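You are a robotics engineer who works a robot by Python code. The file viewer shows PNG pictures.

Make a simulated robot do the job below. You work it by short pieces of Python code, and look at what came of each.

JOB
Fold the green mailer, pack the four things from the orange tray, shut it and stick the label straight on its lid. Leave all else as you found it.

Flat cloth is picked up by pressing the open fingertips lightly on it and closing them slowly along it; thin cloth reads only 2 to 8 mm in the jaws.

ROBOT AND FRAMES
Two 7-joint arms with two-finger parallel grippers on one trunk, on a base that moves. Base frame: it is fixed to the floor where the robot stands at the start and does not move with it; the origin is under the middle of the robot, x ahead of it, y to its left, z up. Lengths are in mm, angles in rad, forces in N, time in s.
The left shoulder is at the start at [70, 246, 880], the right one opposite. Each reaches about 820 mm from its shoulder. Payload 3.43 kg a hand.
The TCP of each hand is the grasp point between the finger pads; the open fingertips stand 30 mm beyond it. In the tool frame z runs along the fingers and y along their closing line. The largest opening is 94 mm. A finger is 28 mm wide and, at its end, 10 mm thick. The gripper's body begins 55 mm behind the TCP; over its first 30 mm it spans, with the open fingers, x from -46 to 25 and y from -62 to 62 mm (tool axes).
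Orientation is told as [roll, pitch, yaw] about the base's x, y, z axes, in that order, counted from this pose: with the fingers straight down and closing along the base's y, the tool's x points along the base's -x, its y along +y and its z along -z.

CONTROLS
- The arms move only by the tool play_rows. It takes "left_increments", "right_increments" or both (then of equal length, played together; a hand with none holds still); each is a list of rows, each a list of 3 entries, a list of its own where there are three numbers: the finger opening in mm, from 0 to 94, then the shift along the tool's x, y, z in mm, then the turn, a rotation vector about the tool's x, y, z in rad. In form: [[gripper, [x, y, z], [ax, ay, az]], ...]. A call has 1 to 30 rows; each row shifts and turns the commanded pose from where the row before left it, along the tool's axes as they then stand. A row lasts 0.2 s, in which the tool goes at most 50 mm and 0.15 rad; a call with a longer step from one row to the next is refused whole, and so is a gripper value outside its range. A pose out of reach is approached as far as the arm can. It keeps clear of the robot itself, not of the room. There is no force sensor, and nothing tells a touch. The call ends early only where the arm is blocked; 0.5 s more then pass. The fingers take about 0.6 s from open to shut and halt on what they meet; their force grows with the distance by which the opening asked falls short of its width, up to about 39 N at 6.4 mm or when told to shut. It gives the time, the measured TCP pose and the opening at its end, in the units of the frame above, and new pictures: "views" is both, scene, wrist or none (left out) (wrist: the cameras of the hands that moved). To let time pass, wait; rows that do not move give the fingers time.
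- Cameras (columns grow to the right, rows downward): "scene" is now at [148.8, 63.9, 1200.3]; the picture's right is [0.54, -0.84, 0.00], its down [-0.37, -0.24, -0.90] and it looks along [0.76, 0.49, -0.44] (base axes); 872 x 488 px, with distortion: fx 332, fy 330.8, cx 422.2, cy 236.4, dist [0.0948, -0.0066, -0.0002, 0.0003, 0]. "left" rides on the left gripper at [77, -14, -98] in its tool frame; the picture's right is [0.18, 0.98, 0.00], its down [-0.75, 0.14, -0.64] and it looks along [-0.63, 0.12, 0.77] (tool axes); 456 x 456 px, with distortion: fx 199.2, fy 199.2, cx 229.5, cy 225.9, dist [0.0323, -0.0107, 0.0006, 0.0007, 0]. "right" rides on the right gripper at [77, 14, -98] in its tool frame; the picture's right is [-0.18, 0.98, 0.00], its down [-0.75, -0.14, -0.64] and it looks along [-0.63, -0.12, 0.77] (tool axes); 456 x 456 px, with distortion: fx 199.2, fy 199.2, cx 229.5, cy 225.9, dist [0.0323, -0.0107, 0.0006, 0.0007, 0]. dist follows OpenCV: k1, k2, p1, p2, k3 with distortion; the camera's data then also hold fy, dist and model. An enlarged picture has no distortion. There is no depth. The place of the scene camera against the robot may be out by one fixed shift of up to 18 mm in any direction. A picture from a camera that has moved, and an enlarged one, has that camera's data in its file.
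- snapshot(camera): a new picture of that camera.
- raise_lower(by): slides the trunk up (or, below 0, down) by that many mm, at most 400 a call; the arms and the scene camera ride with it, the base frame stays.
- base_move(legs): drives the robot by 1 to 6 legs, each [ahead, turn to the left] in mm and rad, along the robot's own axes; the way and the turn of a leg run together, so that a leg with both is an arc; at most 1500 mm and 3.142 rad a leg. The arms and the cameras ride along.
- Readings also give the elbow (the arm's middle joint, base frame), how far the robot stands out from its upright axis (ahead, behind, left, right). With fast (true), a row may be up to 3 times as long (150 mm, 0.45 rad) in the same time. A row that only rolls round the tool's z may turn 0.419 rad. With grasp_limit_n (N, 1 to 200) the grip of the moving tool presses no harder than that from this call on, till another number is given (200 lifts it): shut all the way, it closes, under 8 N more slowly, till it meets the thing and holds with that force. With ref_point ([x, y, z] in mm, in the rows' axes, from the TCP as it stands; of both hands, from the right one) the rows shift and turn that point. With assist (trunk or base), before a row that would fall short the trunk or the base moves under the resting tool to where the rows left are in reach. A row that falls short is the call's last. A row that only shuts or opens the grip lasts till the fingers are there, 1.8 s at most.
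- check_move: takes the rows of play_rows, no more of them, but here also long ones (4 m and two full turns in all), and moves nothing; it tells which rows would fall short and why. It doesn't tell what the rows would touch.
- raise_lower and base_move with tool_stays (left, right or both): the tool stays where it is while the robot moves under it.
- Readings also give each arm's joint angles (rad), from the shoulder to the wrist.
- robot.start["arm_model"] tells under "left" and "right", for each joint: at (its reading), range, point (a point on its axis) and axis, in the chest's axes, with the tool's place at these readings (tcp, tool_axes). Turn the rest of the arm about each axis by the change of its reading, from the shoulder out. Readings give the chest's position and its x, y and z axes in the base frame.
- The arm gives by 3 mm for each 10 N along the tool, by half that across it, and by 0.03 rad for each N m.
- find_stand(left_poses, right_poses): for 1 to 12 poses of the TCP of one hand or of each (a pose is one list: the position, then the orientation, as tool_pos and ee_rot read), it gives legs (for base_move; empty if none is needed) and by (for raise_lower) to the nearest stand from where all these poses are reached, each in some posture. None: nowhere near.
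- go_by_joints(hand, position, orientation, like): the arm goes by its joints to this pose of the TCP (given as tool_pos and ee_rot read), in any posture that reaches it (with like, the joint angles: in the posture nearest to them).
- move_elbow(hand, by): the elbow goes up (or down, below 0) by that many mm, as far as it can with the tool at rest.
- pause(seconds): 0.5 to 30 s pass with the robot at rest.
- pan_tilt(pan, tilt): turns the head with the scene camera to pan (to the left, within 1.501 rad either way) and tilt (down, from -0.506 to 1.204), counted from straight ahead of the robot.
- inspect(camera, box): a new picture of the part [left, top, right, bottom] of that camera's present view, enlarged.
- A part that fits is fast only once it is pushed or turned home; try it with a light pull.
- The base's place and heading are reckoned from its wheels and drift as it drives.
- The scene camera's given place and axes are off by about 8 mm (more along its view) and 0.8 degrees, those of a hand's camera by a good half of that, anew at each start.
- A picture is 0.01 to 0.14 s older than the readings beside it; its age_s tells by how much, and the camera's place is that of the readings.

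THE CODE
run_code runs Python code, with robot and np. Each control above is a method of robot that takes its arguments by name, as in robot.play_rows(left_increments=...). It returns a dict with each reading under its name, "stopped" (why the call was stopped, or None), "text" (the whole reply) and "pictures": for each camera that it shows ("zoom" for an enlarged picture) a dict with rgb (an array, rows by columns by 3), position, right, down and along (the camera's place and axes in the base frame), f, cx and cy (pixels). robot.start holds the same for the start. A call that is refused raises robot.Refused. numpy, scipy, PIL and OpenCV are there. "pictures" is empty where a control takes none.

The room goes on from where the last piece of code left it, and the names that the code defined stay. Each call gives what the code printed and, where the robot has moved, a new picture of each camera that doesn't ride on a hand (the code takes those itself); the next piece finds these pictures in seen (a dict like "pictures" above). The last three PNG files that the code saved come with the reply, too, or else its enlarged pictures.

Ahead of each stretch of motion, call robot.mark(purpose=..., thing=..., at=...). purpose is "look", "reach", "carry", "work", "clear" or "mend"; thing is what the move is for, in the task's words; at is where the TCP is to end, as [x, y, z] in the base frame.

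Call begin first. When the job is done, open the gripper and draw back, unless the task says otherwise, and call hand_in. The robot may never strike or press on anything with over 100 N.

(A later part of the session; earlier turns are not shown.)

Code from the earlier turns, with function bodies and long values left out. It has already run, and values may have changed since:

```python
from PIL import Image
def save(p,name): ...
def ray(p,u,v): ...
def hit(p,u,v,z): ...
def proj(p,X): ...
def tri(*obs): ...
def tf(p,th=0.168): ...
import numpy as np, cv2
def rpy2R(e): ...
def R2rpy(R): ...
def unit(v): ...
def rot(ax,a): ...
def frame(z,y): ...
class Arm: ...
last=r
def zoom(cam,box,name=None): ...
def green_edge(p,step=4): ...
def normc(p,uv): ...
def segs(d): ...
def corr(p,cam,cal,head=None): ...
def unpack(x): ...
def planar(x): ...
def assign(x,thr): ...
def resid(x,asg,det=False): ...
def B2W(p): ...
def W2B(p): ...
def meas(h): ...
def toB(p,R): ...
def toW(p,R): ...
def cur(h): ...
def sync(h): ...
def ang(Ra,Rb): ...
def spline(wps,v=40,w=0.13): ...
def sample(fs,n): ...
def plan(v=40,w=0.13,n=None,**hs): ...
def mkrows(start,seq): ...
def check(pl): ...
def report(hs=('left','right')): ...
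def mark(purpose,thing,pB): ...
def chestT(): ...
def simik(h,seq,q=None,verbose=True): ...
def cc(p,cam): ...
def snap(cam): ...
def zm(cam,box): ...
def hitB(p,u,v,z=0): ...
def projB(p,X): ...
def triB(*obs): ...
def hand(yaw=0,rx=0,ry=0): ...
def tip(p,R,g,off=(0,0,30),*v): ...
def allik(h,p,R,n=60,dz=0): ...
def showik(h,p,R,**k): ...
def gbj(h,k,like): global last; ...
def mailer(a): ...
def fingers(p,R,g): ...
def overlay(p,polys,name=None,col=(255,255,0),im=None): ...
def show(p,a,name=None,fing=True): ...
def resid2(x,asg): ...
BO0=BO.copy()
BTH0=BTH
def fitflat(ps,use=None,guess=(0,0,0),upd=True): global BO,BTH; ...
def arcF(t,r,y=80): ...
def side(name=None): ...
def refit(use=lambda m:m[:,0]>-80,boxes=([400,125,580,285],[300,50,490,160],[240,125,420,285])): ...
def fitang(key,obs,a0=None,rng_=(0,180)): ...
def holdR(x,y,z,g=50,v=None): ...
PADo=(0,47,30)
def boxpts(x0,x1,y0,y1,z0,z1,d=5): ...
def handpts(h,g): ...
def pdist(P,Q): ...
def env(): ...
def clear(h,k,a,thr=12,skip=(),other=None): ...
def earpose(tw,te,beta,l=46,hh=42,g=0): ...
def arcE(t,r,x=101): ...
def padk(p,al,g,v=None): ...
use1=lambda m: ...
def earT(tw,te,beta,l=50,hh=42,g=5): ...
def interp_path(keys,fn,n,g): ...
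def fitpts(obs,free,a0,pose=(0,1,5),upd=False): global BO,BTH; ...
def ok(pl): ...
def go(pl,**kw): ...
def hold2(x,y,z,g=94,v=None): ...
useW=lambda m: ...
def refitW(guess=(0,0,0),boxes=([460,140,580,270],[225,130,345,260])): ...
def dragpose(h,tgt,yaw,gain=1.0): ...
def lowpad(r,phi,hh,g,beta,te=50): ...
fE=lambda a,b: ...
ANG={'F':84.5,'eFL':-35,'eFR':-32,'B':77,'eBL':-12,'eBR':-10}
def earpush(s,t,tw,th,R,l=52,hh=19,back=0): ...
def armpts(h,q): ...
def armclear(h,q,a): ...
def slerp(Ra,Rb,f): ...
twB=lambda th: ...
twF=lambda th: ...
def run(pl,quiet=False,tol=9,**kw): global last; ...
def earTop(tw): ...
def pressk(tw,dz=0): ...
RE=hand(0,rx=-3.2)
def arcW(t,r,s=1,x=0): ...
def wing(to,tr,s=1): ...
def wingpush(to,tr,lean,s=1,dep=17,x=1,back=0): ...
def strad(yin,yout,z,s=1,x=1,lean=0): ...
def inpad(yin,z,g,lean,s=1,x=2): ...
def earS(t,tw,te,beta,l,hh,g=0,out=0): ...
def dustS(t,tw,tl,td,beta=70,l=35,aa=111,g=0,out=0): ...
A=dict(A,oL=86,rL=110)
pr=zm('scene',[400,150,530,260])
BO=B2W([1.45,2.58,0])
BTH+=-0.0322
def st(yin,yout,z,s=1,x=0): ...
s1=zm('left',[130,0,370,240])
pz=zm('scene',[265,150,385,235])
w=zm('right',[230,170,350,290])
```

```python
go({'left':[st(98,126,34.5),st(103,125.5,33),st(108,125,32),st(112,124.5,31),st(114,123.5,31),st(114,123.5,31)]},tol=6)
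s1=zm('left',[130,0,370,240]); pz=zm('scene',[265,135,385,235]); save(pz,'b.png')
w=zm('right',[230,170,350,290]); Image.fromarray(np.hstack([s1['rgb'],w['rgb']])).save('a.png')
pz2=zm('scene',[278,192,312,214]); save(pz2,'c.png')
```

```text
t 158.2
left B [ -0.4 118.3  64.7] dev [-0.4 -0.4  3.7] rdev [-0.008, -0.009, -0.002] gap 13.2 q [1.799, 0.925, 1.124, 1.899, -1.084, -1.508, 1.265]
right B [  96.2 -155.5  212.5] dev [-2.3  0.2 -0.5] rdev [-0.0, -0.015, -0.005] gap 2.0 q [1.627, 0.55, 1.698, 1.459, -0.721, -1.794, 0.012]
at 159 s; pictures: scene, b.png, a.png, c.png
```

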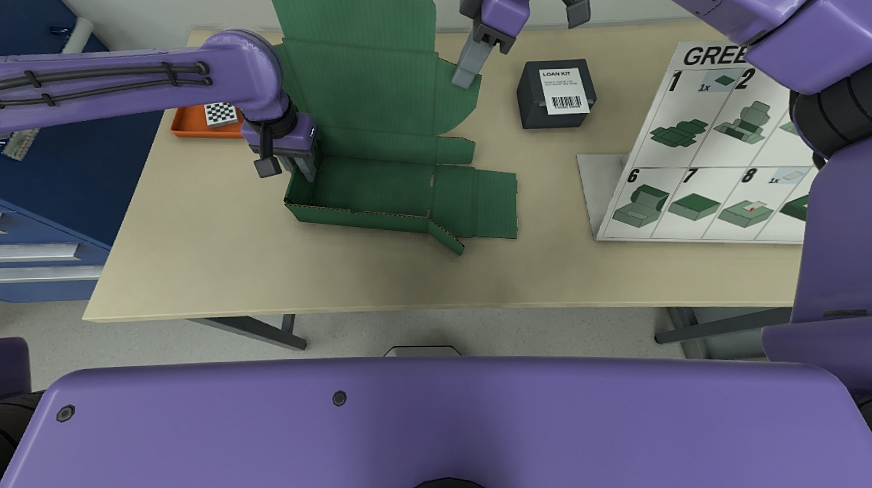

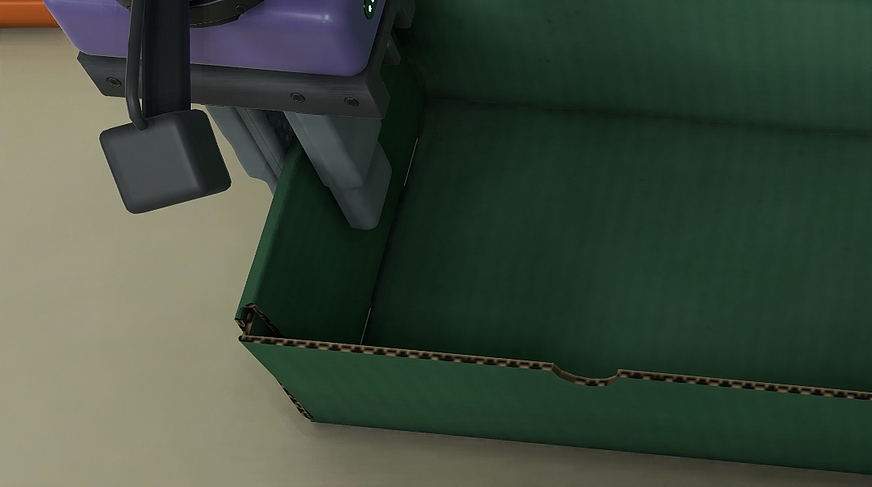

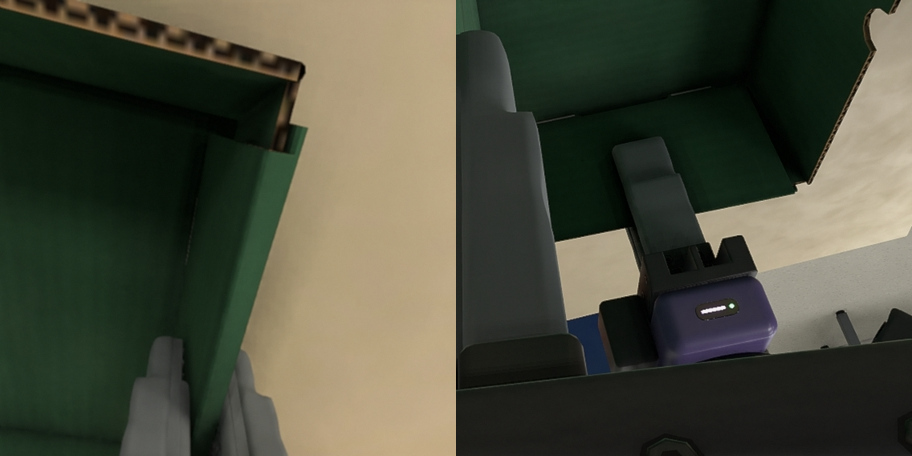

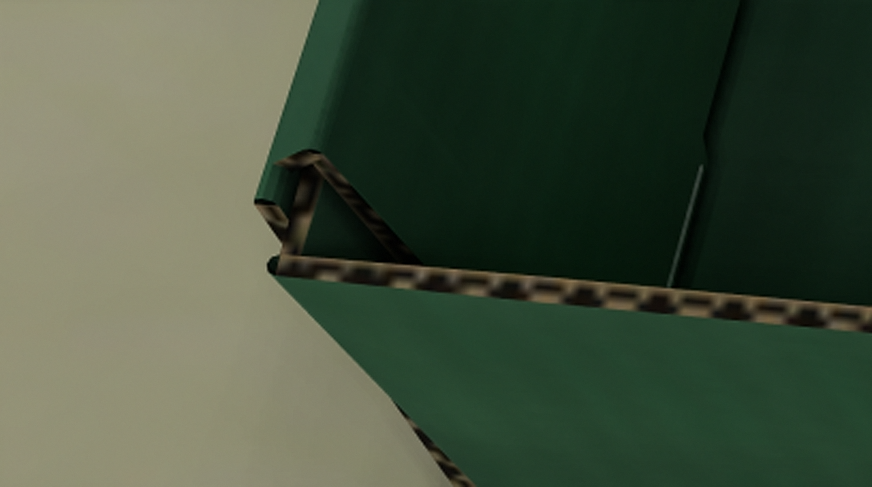

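```python
def bright(p,g=0.6): 
    im=p['rgb'].astype(float); return dict(p,rgb=np.clip((im/np.percentile(im,90))**g*200,0,255).astype(np.uint8))
SL=[mailer(A)[k] for k in ('sL-1','sL1','base')]
pt=zm('scene',[292,160,332,210]); overlay(bright(pt),SL,'b.png')
lt=zm('left',[195,50,285,200]); rt=zm('right',[245,180,325,215])
Image.fromarray(np.hstack([overlay(bright(lt),SL),overlay(bright(rt),SL)])).save('a.png')
```

```text
at 159 s; pictures: b.png, a.png
```

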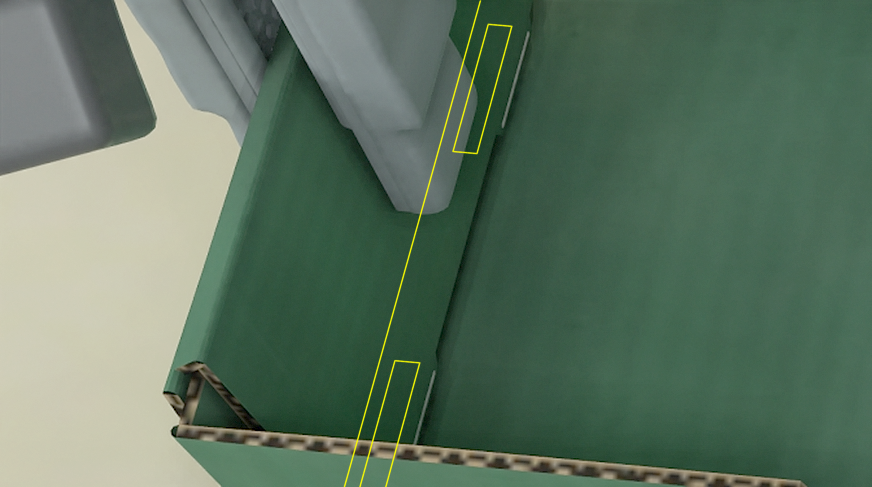

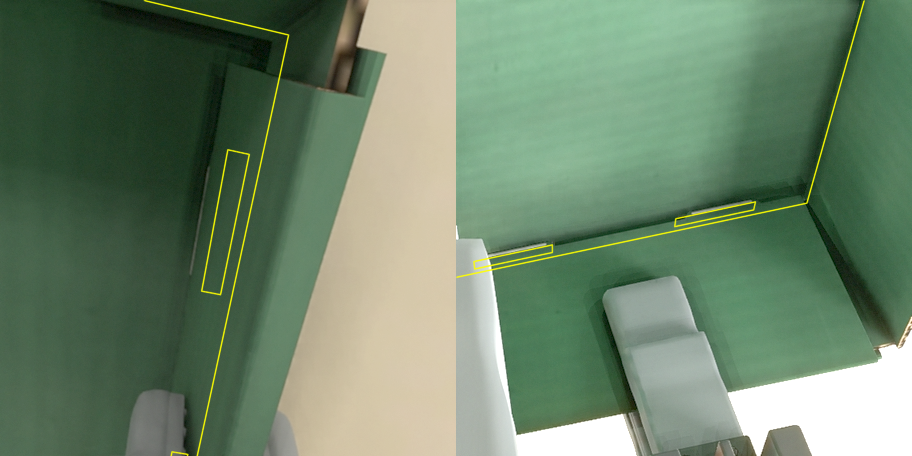

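```python
go({'left':[st(114,123.5,34),st(114,123.5,36.5),st(116,122,37),st(116,122,37),st(116,122,37)]},tol=7)
def tabs(s=1):
    SL=[mailer(A)[k] for k in ('sL-1','sL1','base')]
    pt=zm('scene',[292,160,332,210]); overlay(bright(pt),SL,'b.png')
    lt=zm('left',[195,50,285,200]); rt=zm('right',[245,180,325,215])
    Image.fromarray(np.hstack([overlay(bright(lt),SL),bright(rt)['rgb']])).save('a.png')
tabs()
```

```text
t 159.9
left B [  0.2 120.9  65.7] dev [ 0.2  1.9 -1.3] rdev [0.001, -0.004, -0.002] gap 12.7 q [1.81, 0.925, 1.119, 1.902, -1.079, -1.518, 1.271]
right B [  98.  -154.2  213.2] dev [-0.5  1.6  0.2] rdev [0.001, -0.008, -0.005] gap 2.0 q [1.625, 0.55, 1.7, 1.457, -0.714, -1.794, 0.009]
at 160 s; pictures: scene, b.png, a.png
```

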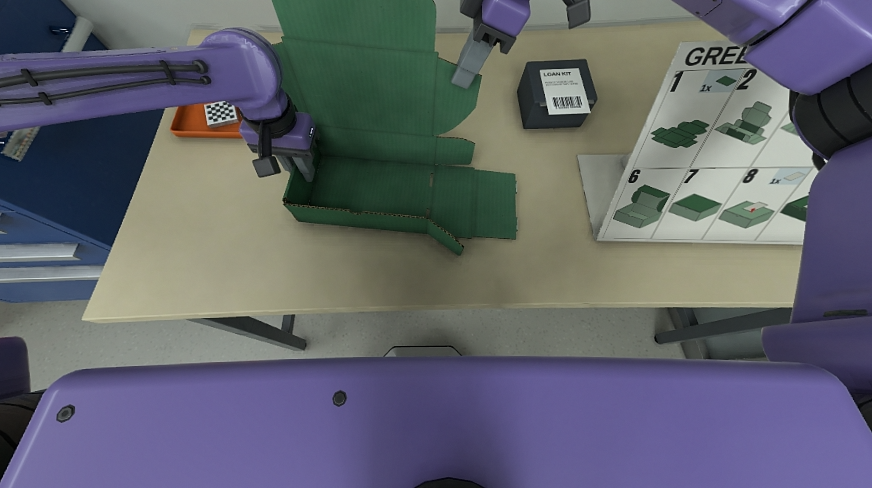

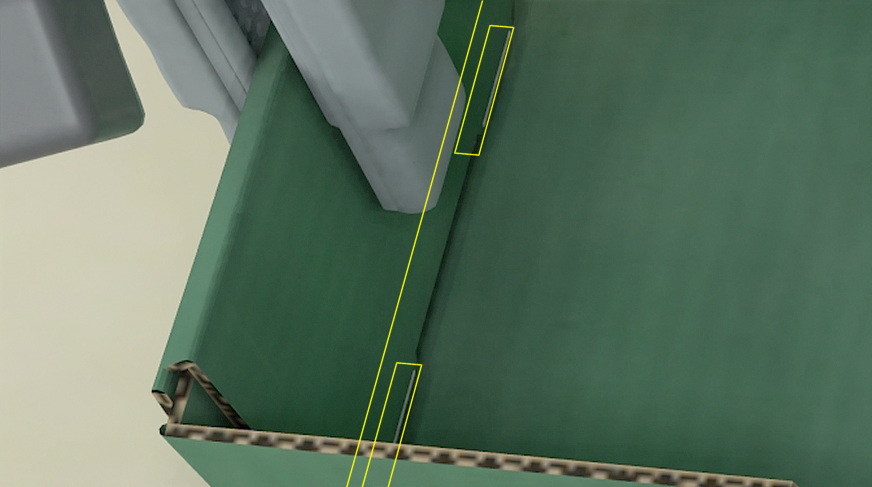

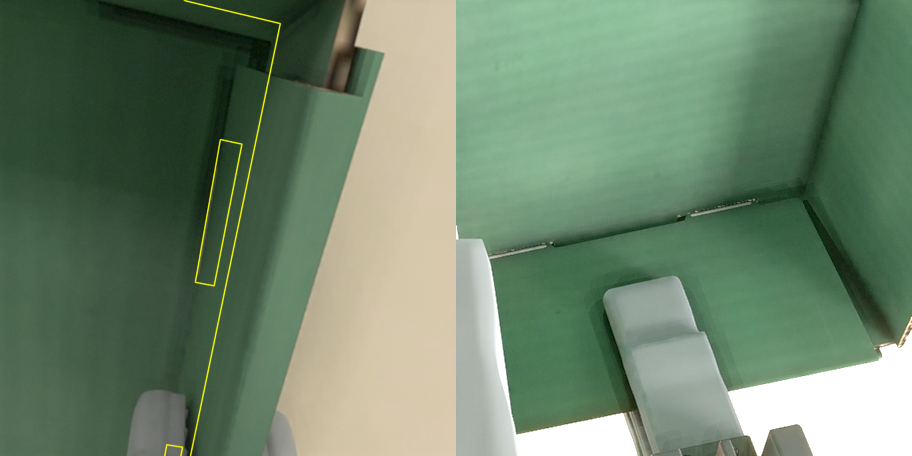

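```python
import inspect as _i, os
print(BO,BTH,BO0,BTH0,ANG,A,PADo,RE)
report()
```

```text
[735.18 543.16 863.14] 0.03701539285599117 [733.16 429.5  862.64] 0.1592161439548327 {'F': 83.2828948137087, 'eFL': 89.24365753755535, 'eFR': -32, 'B': 75, 'eBL': 88.98669722994245, 'eBR': -10} {'F': 83.2828948137087, 'eFL': 89.24365753755535, 'eFR': -32, 'B': 89, 'eBL': 88.98669722994245, 'eBR': -10, 'oL': 86, 'rL': 110, 'lid': -5} (0, 47, 30) [[-1.    0.    0.  ]
 [ 0.    1.   -0.06]
 [ 0.   -0.06 -1.  ]]
left B [  0.2 120.9  65.7] dev [ 0.2  1.9 -1.3] rdev [0.001, -0.004, -0.002] gap 12.7 q [1.81, 0.925, 1.119, 1.902, -1.079, -1.518, 1.271]
right B [  98.  -154.2  213.2] dev [-0.5  1.6  0.2] rdev [0.001, -0.008, -0.005] gap 2.0 q [1.625, 0.55, 1.7, 1.457, -0.714, -1.794, 0.009]
at 160 s; pictures: none, as the robot has not moved
```

```python
tabs()
ps=snap('scene'); pl_=snap('left'); pr=snap('right')
im=np.zeros((488+456,912,3),np.uint8); im[:488,:872]=ps['rgb']; im[488:,:456]=pl_['rgb']; im[488:,456:]=pr['rgb']
Image.fromarray(im).save('c.png')
print(cur('left'))
```

```text
(array([ -0., 119.,  67.]), array([[-1.,  0.,  0.],
       [-0.,  1.,  0.],
       [ 0.,  0., -1.]]), 6)
at 160 s; pictures: b.png, a.png, c.png
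```

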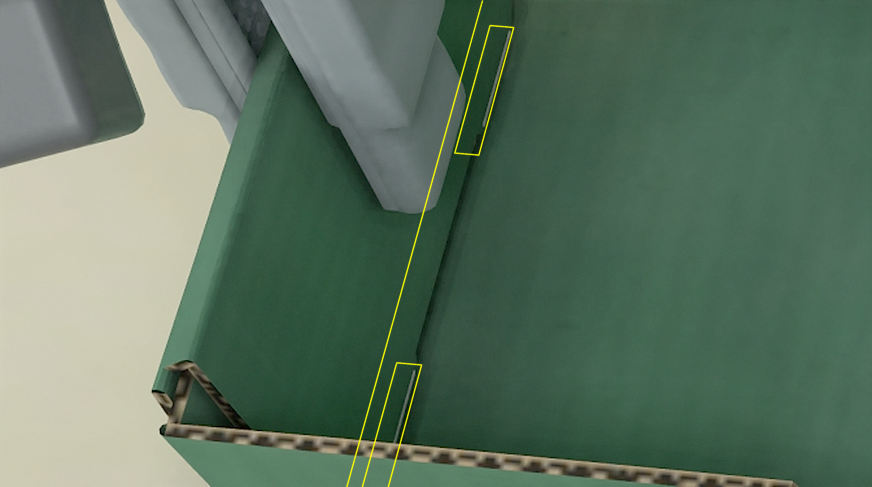

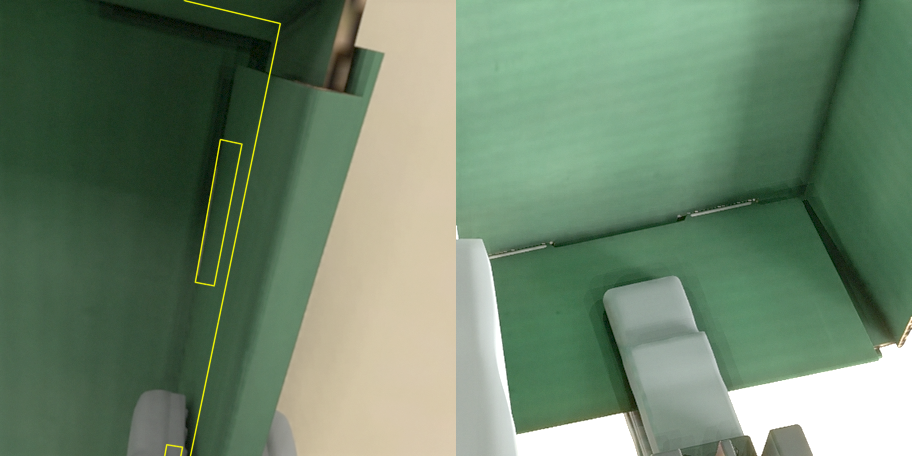

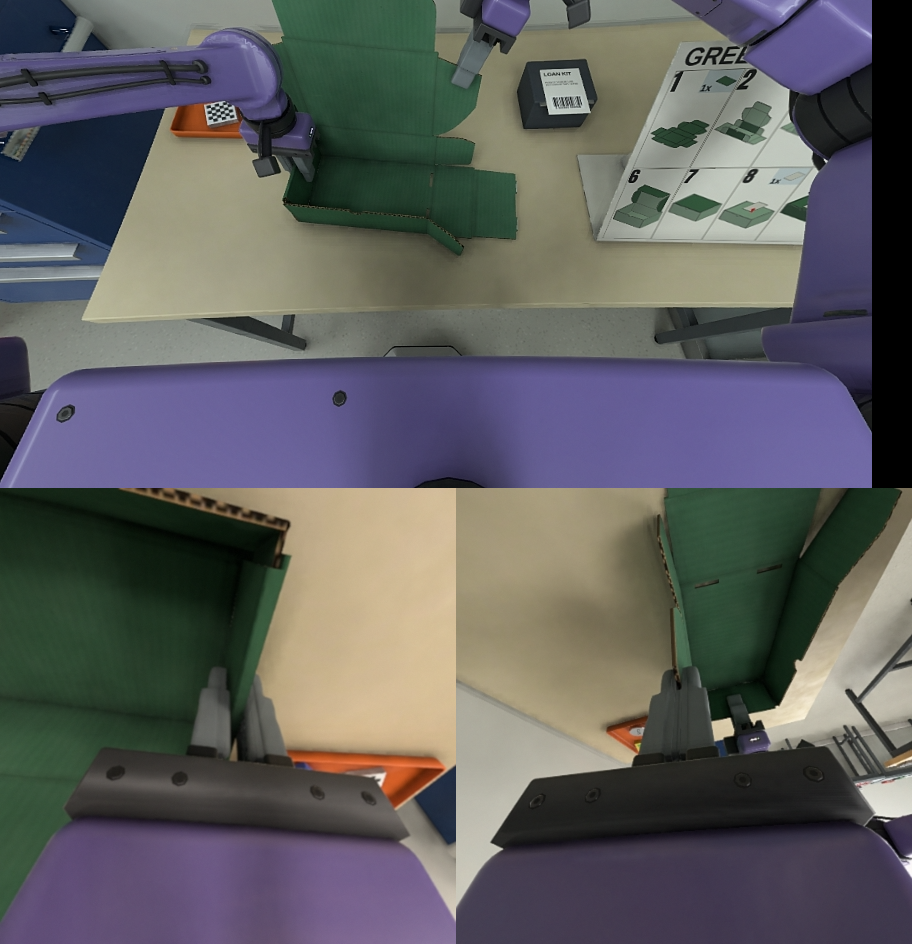

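```python
a=zm('scene',[304,190,320,204]); b=zm('scene',[306,160,324,180]); c=zm('right',[280,185,320,205]); d=zm('scene',[280,190,305,212])
for n,p in zip('abcd',(a,b,c,d)): print(n,p['rgb'].shape,p['f'])
def rs(p,w=600): 
    im=bright(p)['rgb']; return cv2.resize(im,(w,int(im.shape[0]*w/im.shape[1])))
Image.fromarray(np.vstack([rs(a,800),rs(b,800)])).save('a.png'); Image.fromarray(rs(c,800)).save('b.png'); Image.fromarray(rs(d,872)).save('c.png')
```

```text
a (487, 872, 3) 5356.8
b (487, 872, 3) 5356.8
c (456, 456, 3) 2296.9
d (487, 872, 3) 5356.8
at 160 s; pictures: a.png, b.png, c.png
```

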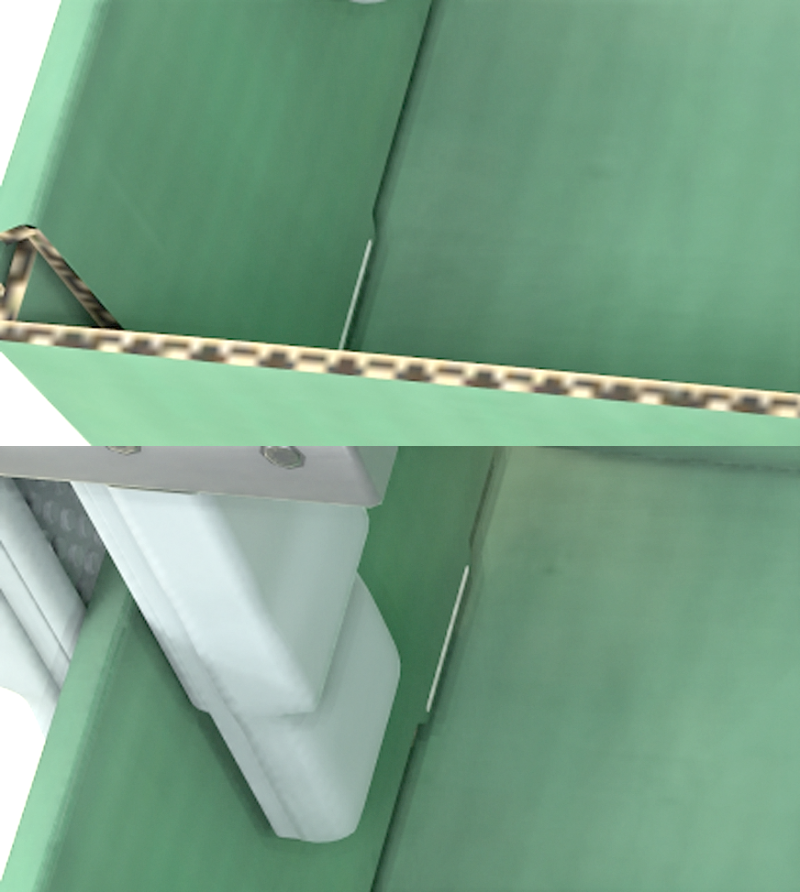

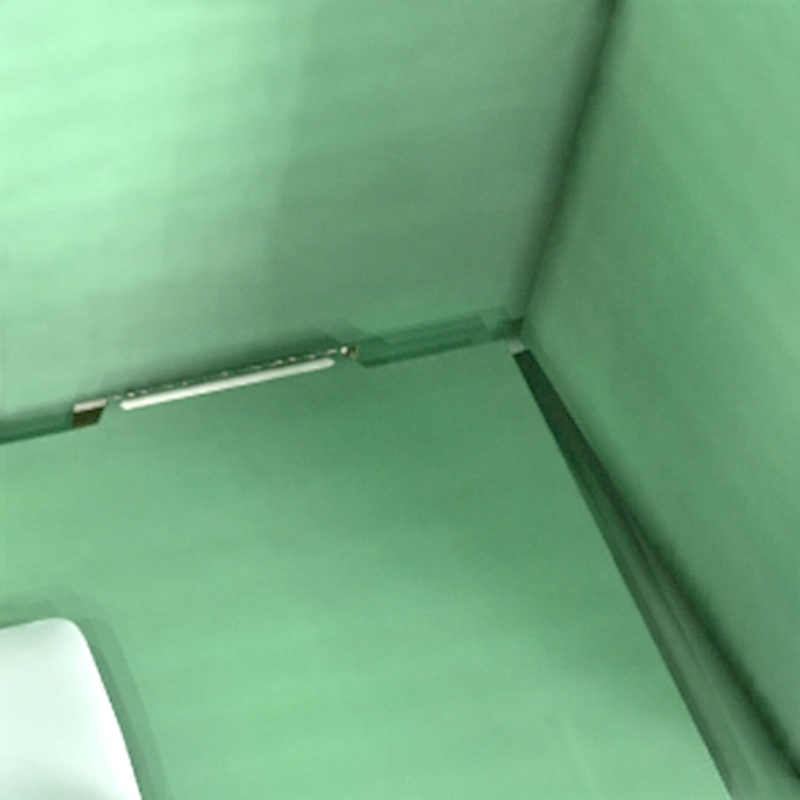

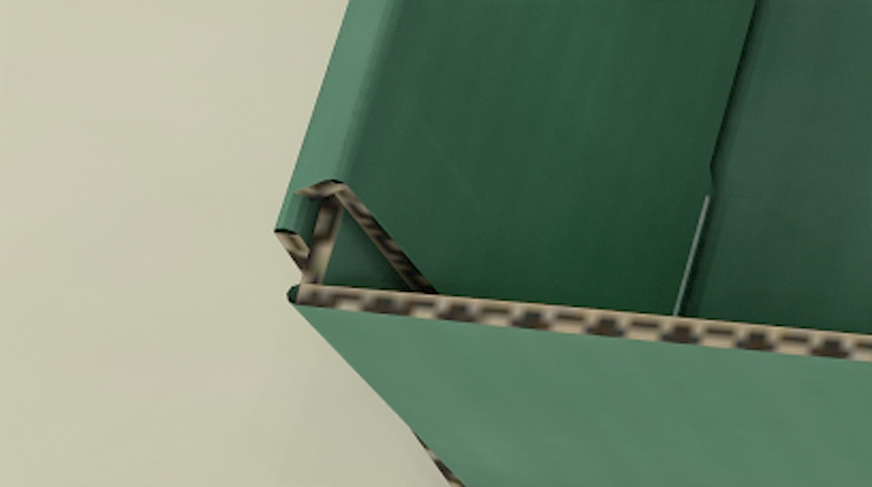

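```python
k=st(116,122,28)
mark('work','green mailer: press left side wall tabs into their slots',k[0])
go(plan(left=[st(116.5,122.5,28)],n=4))
def tabs2():
    a=zm('scene',[292,160,332,210]); c=zm('right',[245,180,325,215]); d=zm('right',[280,185,320,205])
    Image.fromarray(bright(a)['rgb']).save('a.png'); Image.fromarray(np.hstack([bright(c)['rgb'],bright(d)['rgb']])).save('b.png')
tabs2(); print(last['text'][:600])
```

```text
t 161.1
left B [ -0.  120.9  64.5] dev [-0.   1.4  6.5] rdev [0.003, -0.008, -0.006] gap 12.6 q [1.806, 0.922, 1.115, 1.897, -1.086, -1.508, 1.262]
right B [  96.9 -155.   211.7] dev [-1.6  0.8 -1.3] rdev [-0.002, -0.012, -0.004] gap 2.0 q [1.625, 0.548, 1.698, 1.457, -0.719, -1.794, 0.01]
t: 161.1
left_tool_pos: [730.7, 664.0, 927.6]
left_ee_rot: [0.003, -0.008, 0.031]
left_finger_gap: 12.6
left_joint angles: [1.806, 0.922, 1.115, 1.897, -1.086, -1.508, 1.262]
left_elbow: [484.9, 870.8, 1213.1]
right_tool_pos: [837.7, 391.9, 1074.8]
right_ee_rot: [0.099, -0.345, 1.602]
right_finger_gap: 2.0
right_joint angles: [1.625, 0.548, 1.698, 1.457, -0.719, -1.794, 0.01]
right_elbow: [671.1, 56.7, 1197.8]
left joints allow a turn about the tool's z of: [4.363, -3.142]
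trunk travel left (down, up): [-759.0, 81.0]
robot x, y, heading: [288.5, 373.8, 0.143]
stands out: [611.0, 272.0, 536.0,
at 161 s; pictures: scene, a.png, b.png
```

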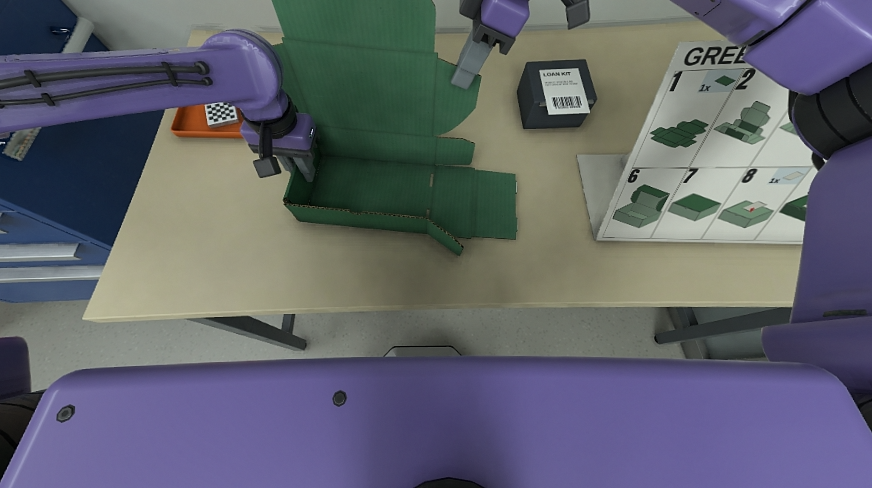

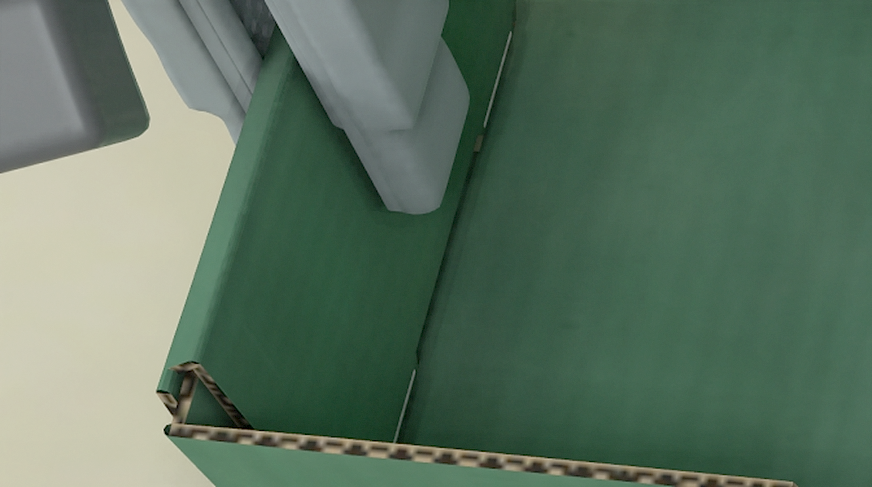

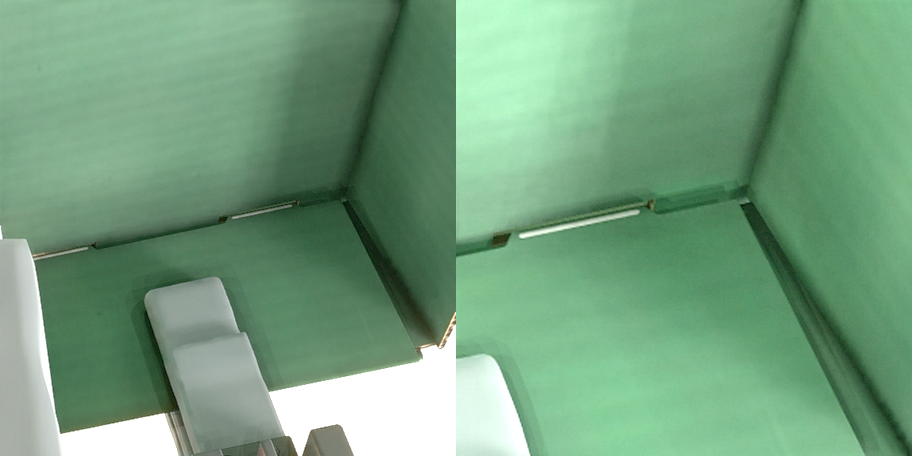

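```python
go(plan(left=[st(116.5,122.5,26)],n=3),grasp_limit_n=14)
tabs2(); print(last['text'][600:])
```

```text
t 161.7
left B [ -0.  120.8  64.3] dev [-0.   1.3  8.3] rdev [-0.002, -0.014, -0.004] gap 12.8 q [1.806, 0.923, 1.115, 1.899, -1.093, -1.501, 1.26]
right B [  96.6 -155.   211.7] dev [-1.9  0.7 -1.3] rdev [-0.002, -0.013, -0.004] gap 2.0 q [1.625, 0.548, 1.698, 1.457, -0.719, -1.794, 0.01]
443.0]
chest position: [286.7, 375.6, 1180.0]
chest axes: [[0.9894, 0.145, 0.0017], [-0.145, 0.9894, 0.0002], [-0.0016, -0.0004, 1.0]]
head pan, tilt: [-0.002, 1.148]
at 162 s; pictures: scene, a.png, b.png
```

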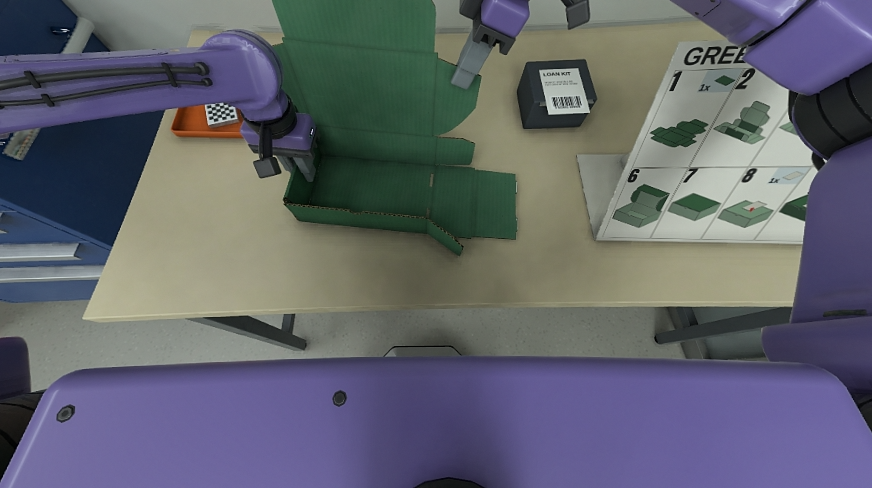

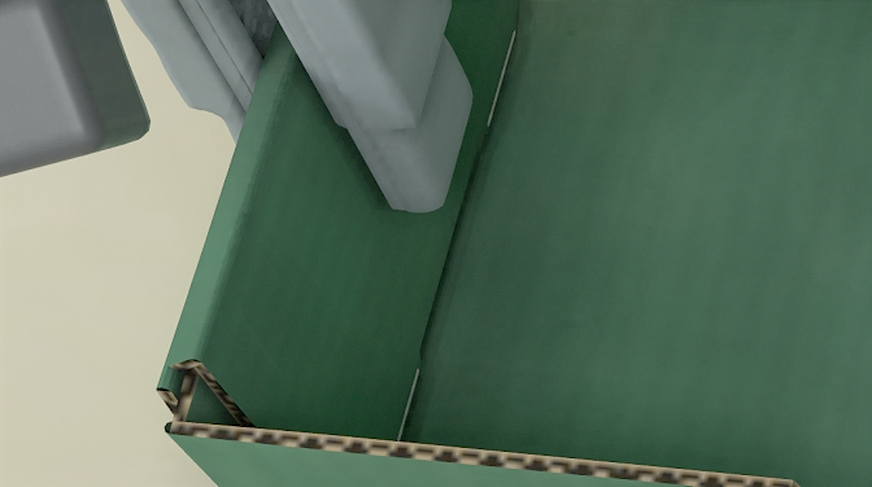

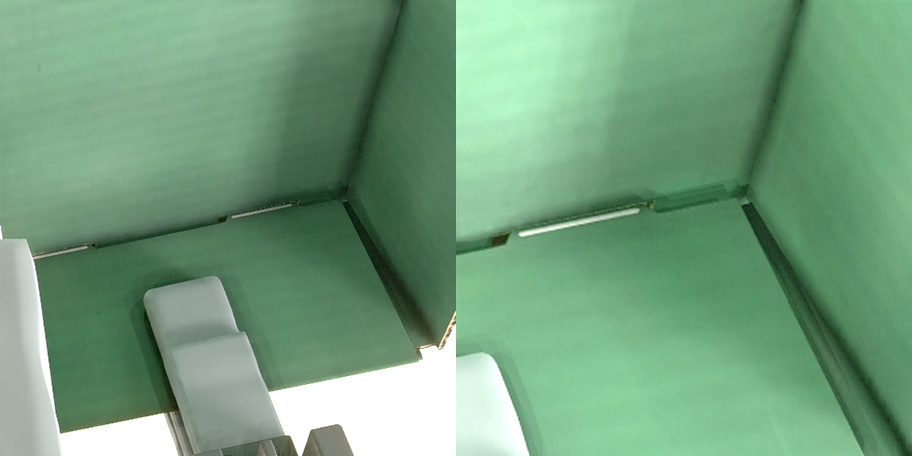

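```python
go(plan(left=[strad(121.2,127.2,31,1,0,-6)],n=5),grasp_limit_n=200)
tabs2()
```

```text
t 163.1
left B [  0.  121.2  64. ] dev [0.  0.2 3.1] rdev [-0.034, -0.014, -0.002] gap 13.1 q [1.834, 0.885, 1.082, 1.908, -1.112, -1.543, 1.33]
right B [  95.5 -154.7  211.7] dev [-3.   1.1 -1.3] rdev [-0.002, -0.009, -0.004] gap 2.0 q [1.627, 0.548, 1.698, 1.456, -0.712, -1.798, 0.01]
at 163 s; pictures: scene, a.png, b.png
```

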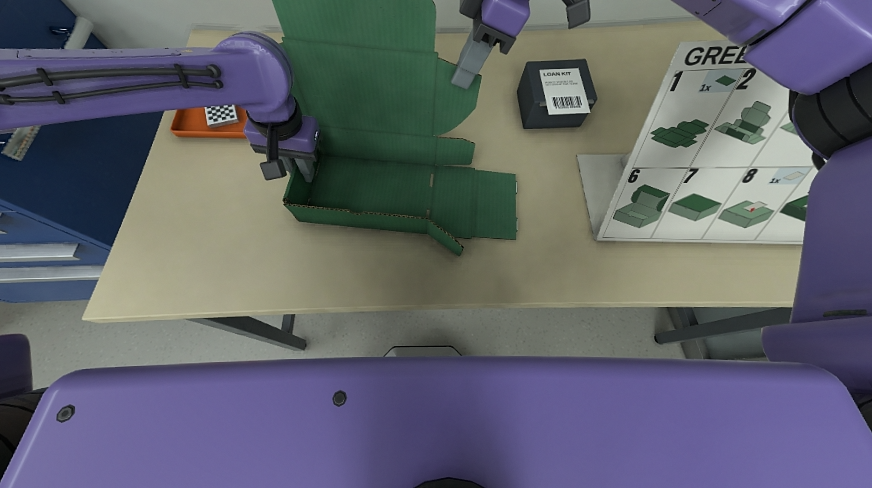

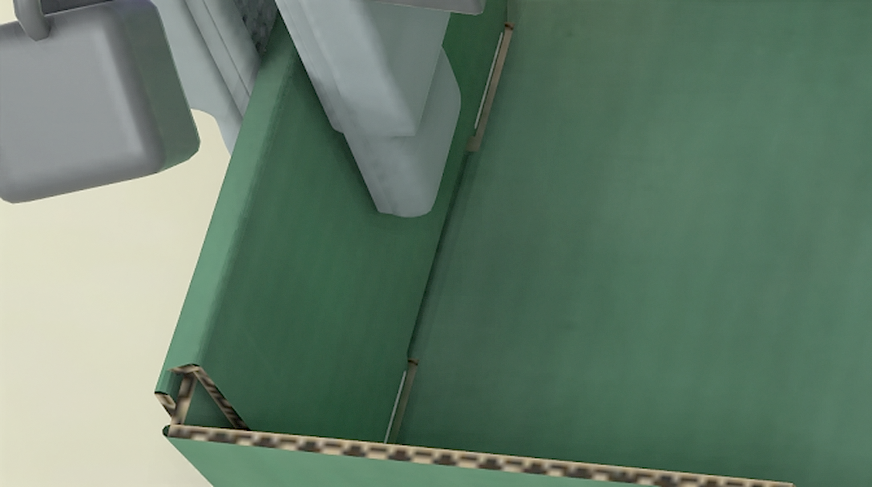

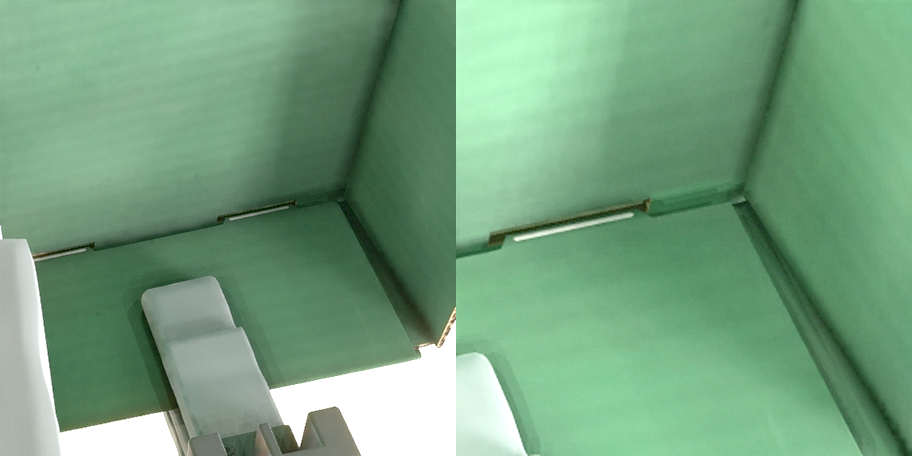

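```python
a=zm('scene',[304,190,320,204]); b=zm('scene',[306,160,324,180]); c=zm('right',[283,187,310,201]); d=zm('scene',[280,190,305,212])
Image.fromarray(np.vstack([bright(a)['rgb'],bright(b)['rgb']])).save('a.png'); Image.fromarray(rs(c,912)).save('b.png'); Image.fromarray(rs(d,872)).save('c.png')
print(W2B(a['position']),W2B(c['position']),c['f'])
```

```text
[-338.58 -128.8   556.62] [  89.77 -257.5   277.38] 3183.4
at 163 s; pictures: a.png, b.png, c.png
```

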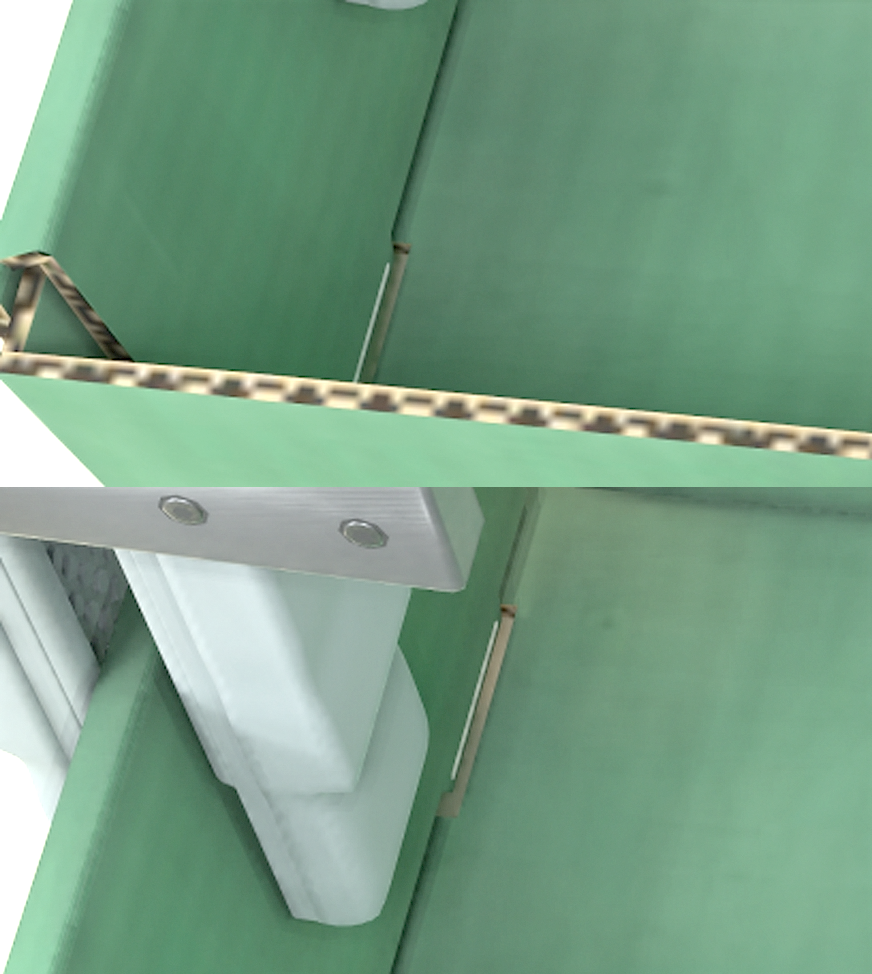

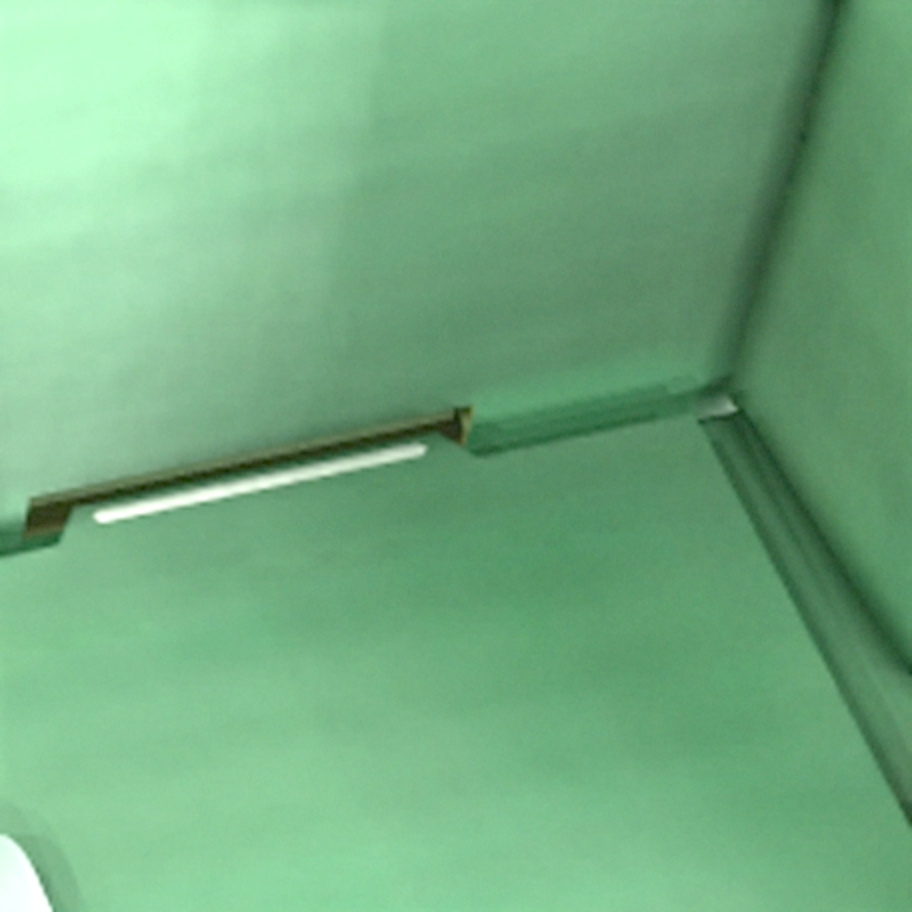

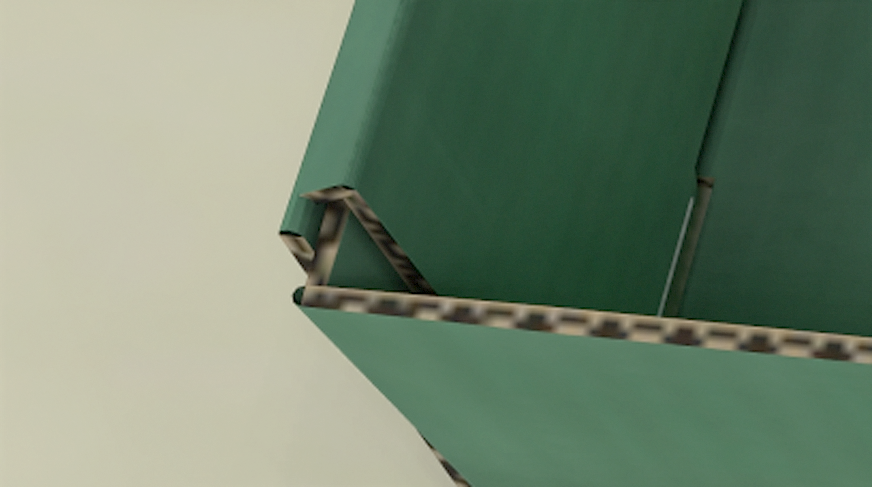

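```python
go(plan(left=[strad(121.2,127.2,20,1,0,-6)],n=6),grasp_limit_n=20)
def tabs3():
    a=zm('scene',[292,160,332,210]); c=zm('right',[283,187,310,201]); d=zm('right',[245,180,325,215])
    Image.fromarray(bright(a)['rgb']).save('a.png'); Image.fromarray(np.hstack([bright(d)['rgb'],bright(c)['rgb']])).save('b.png')
tabs3(); print([l for l in last['text'].split('\n') if ':' not in l or 'click' in l or 'sound' in l], list(last.keys()))
```

```text
CHECK None []
left B [  0.3 120.7  63.4] dev [ 0.3 -0.4 13.5] rdev [-0.019, -0.022, -0.007] gap 14.1 q [1.834, 0.871, 1.075, 1.901, -1.122, -1.541, 1.335]
right B [  94.7 -154.5  211.8] dev [-3.8  1.3 -1.2] rdev [-0.002, -0.017, -0.005] gap 2.0 q [1.625, 0.55, 1.698, 1.461, -0.724, -1.789, 0.01]
Traceback (most recent call last):
  File "code110", line 1, in <module>
    go(plan(left=[strad(121.2,127.2,20,1,0,-6)],n=6),grasp_limit_n=20)
    ~~^^^^^^^^^^^^^^^^^^^^^^^^^^^^^^^^^^^^^^^^^^^^^^^^^^^^^^^^^^^^^^^^
  File "code49", line 13, in go
    if not run(pl,**kw): raise RuntimeError('stopped')
                         ^^^^^^^^^^^^^^^^^^^^^^^^^^^^^
RuntimeError: stopped
at 165 s; pictures: scene
```

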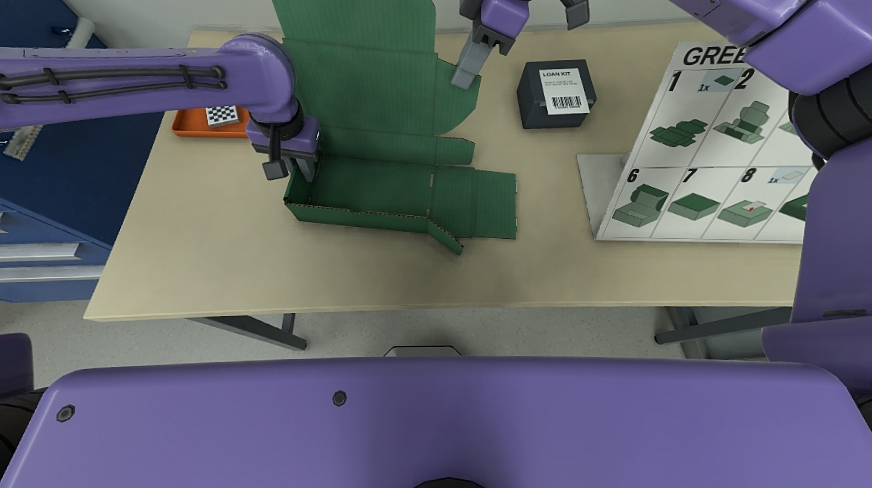

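```python
def tabs3():
    a=zm('scene',[292,160,332,210]); c=zm('right',[283,187,310,201]); d=zm('right',[245,180,325,215])
    Image.fromarray(bright(a)['rgb']).save('a.png'); Image.fromarray(np.hstack([bright(d)['rgb'],bright(c)['rgb']])).save('b.png')
tabs3(); print(list(last.keys()))
e=zm('left',[200,170,290,260]); Image.fromarray(rs(e,700)).save('c.png')
```

```text
['stopped', 'text', 't', 'left_tool_pos', 'left_ee_rot', 'left_finger_gap', 'left_joint angles', 'left_elbow', 'right_tool_pos', 'right_ee_rot', 'right_finger_gap', 'right_joint angles', 'right_elbow', "left joints allow a turn about the tool's z of", 'trunk travel left (down, up)', 'robot x, y, heading', 'stands out', 'chest position', 'chest axes', 'head pan, tilt', 'pictures']
at 165 s; pictures: a.png, b.png, c.png
```

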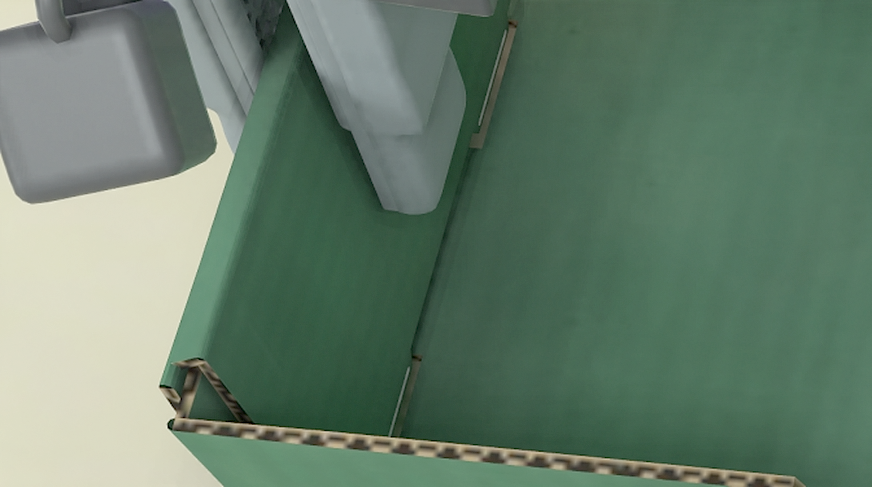

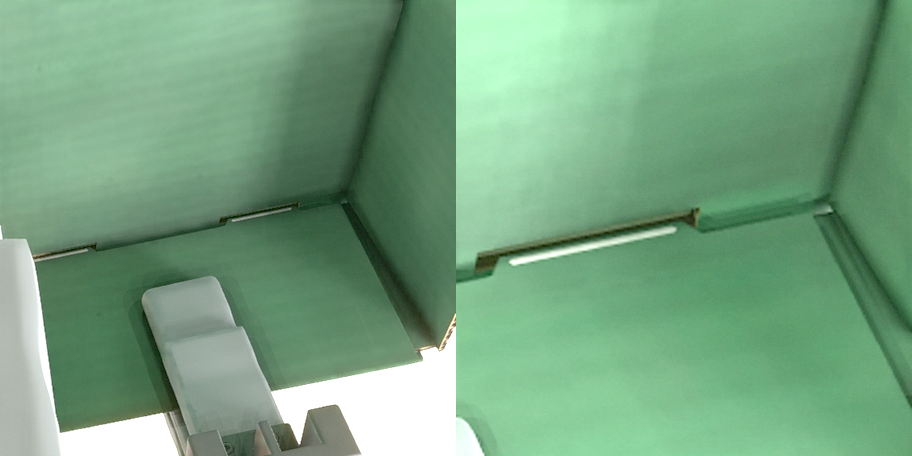

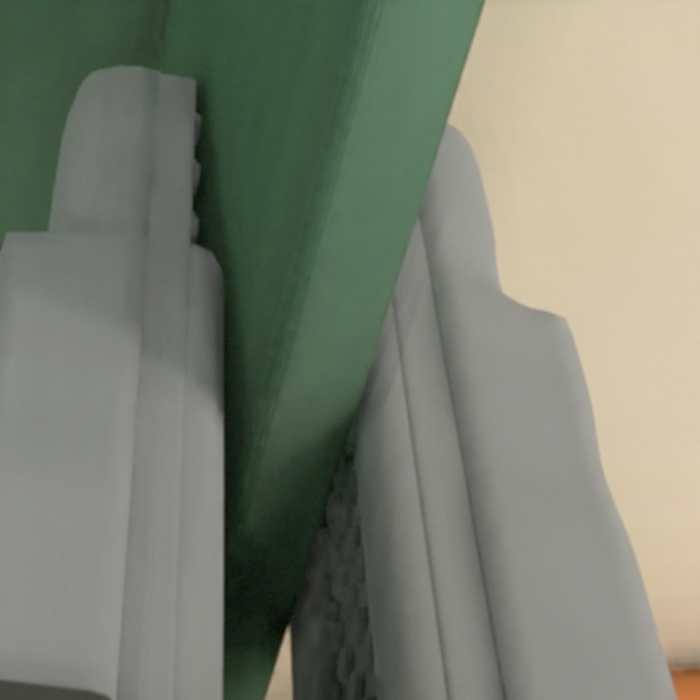

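```python
k=inpad(115.8,13,15.6,-3.5,1,0)
go(plan(left=[k],n=5)|{},grasp_limit_n=200,tol=15) if False else None
seq=plan(left=[k],n=5)['left']; seq=[(p,R,15.6) for p,R,g in seq]
go({'left':seq},grasp_limit_n=200,tol=15)
tabs3()
```

```text
t 166.2
left B [  0.2 121.4  46.2] dev [ 0.2 -0.3  2.7] rdev [-0.002, -0.013, -0.005] gap 15.7 q [1.799, 0.878, 1.068, 1.888, -1.147, -1.491, 1.302]
right B [  96. -153.  211.] dev [-2.5  2.7 -2. ] rdev [-0.001, -0.007, -0.005] gap 2.0 q [1.627, 0.546, 1.698, 1.456, -0.714, -1.796, 0.01]
at 166 s; pictures: scene, a.png, b.png
```

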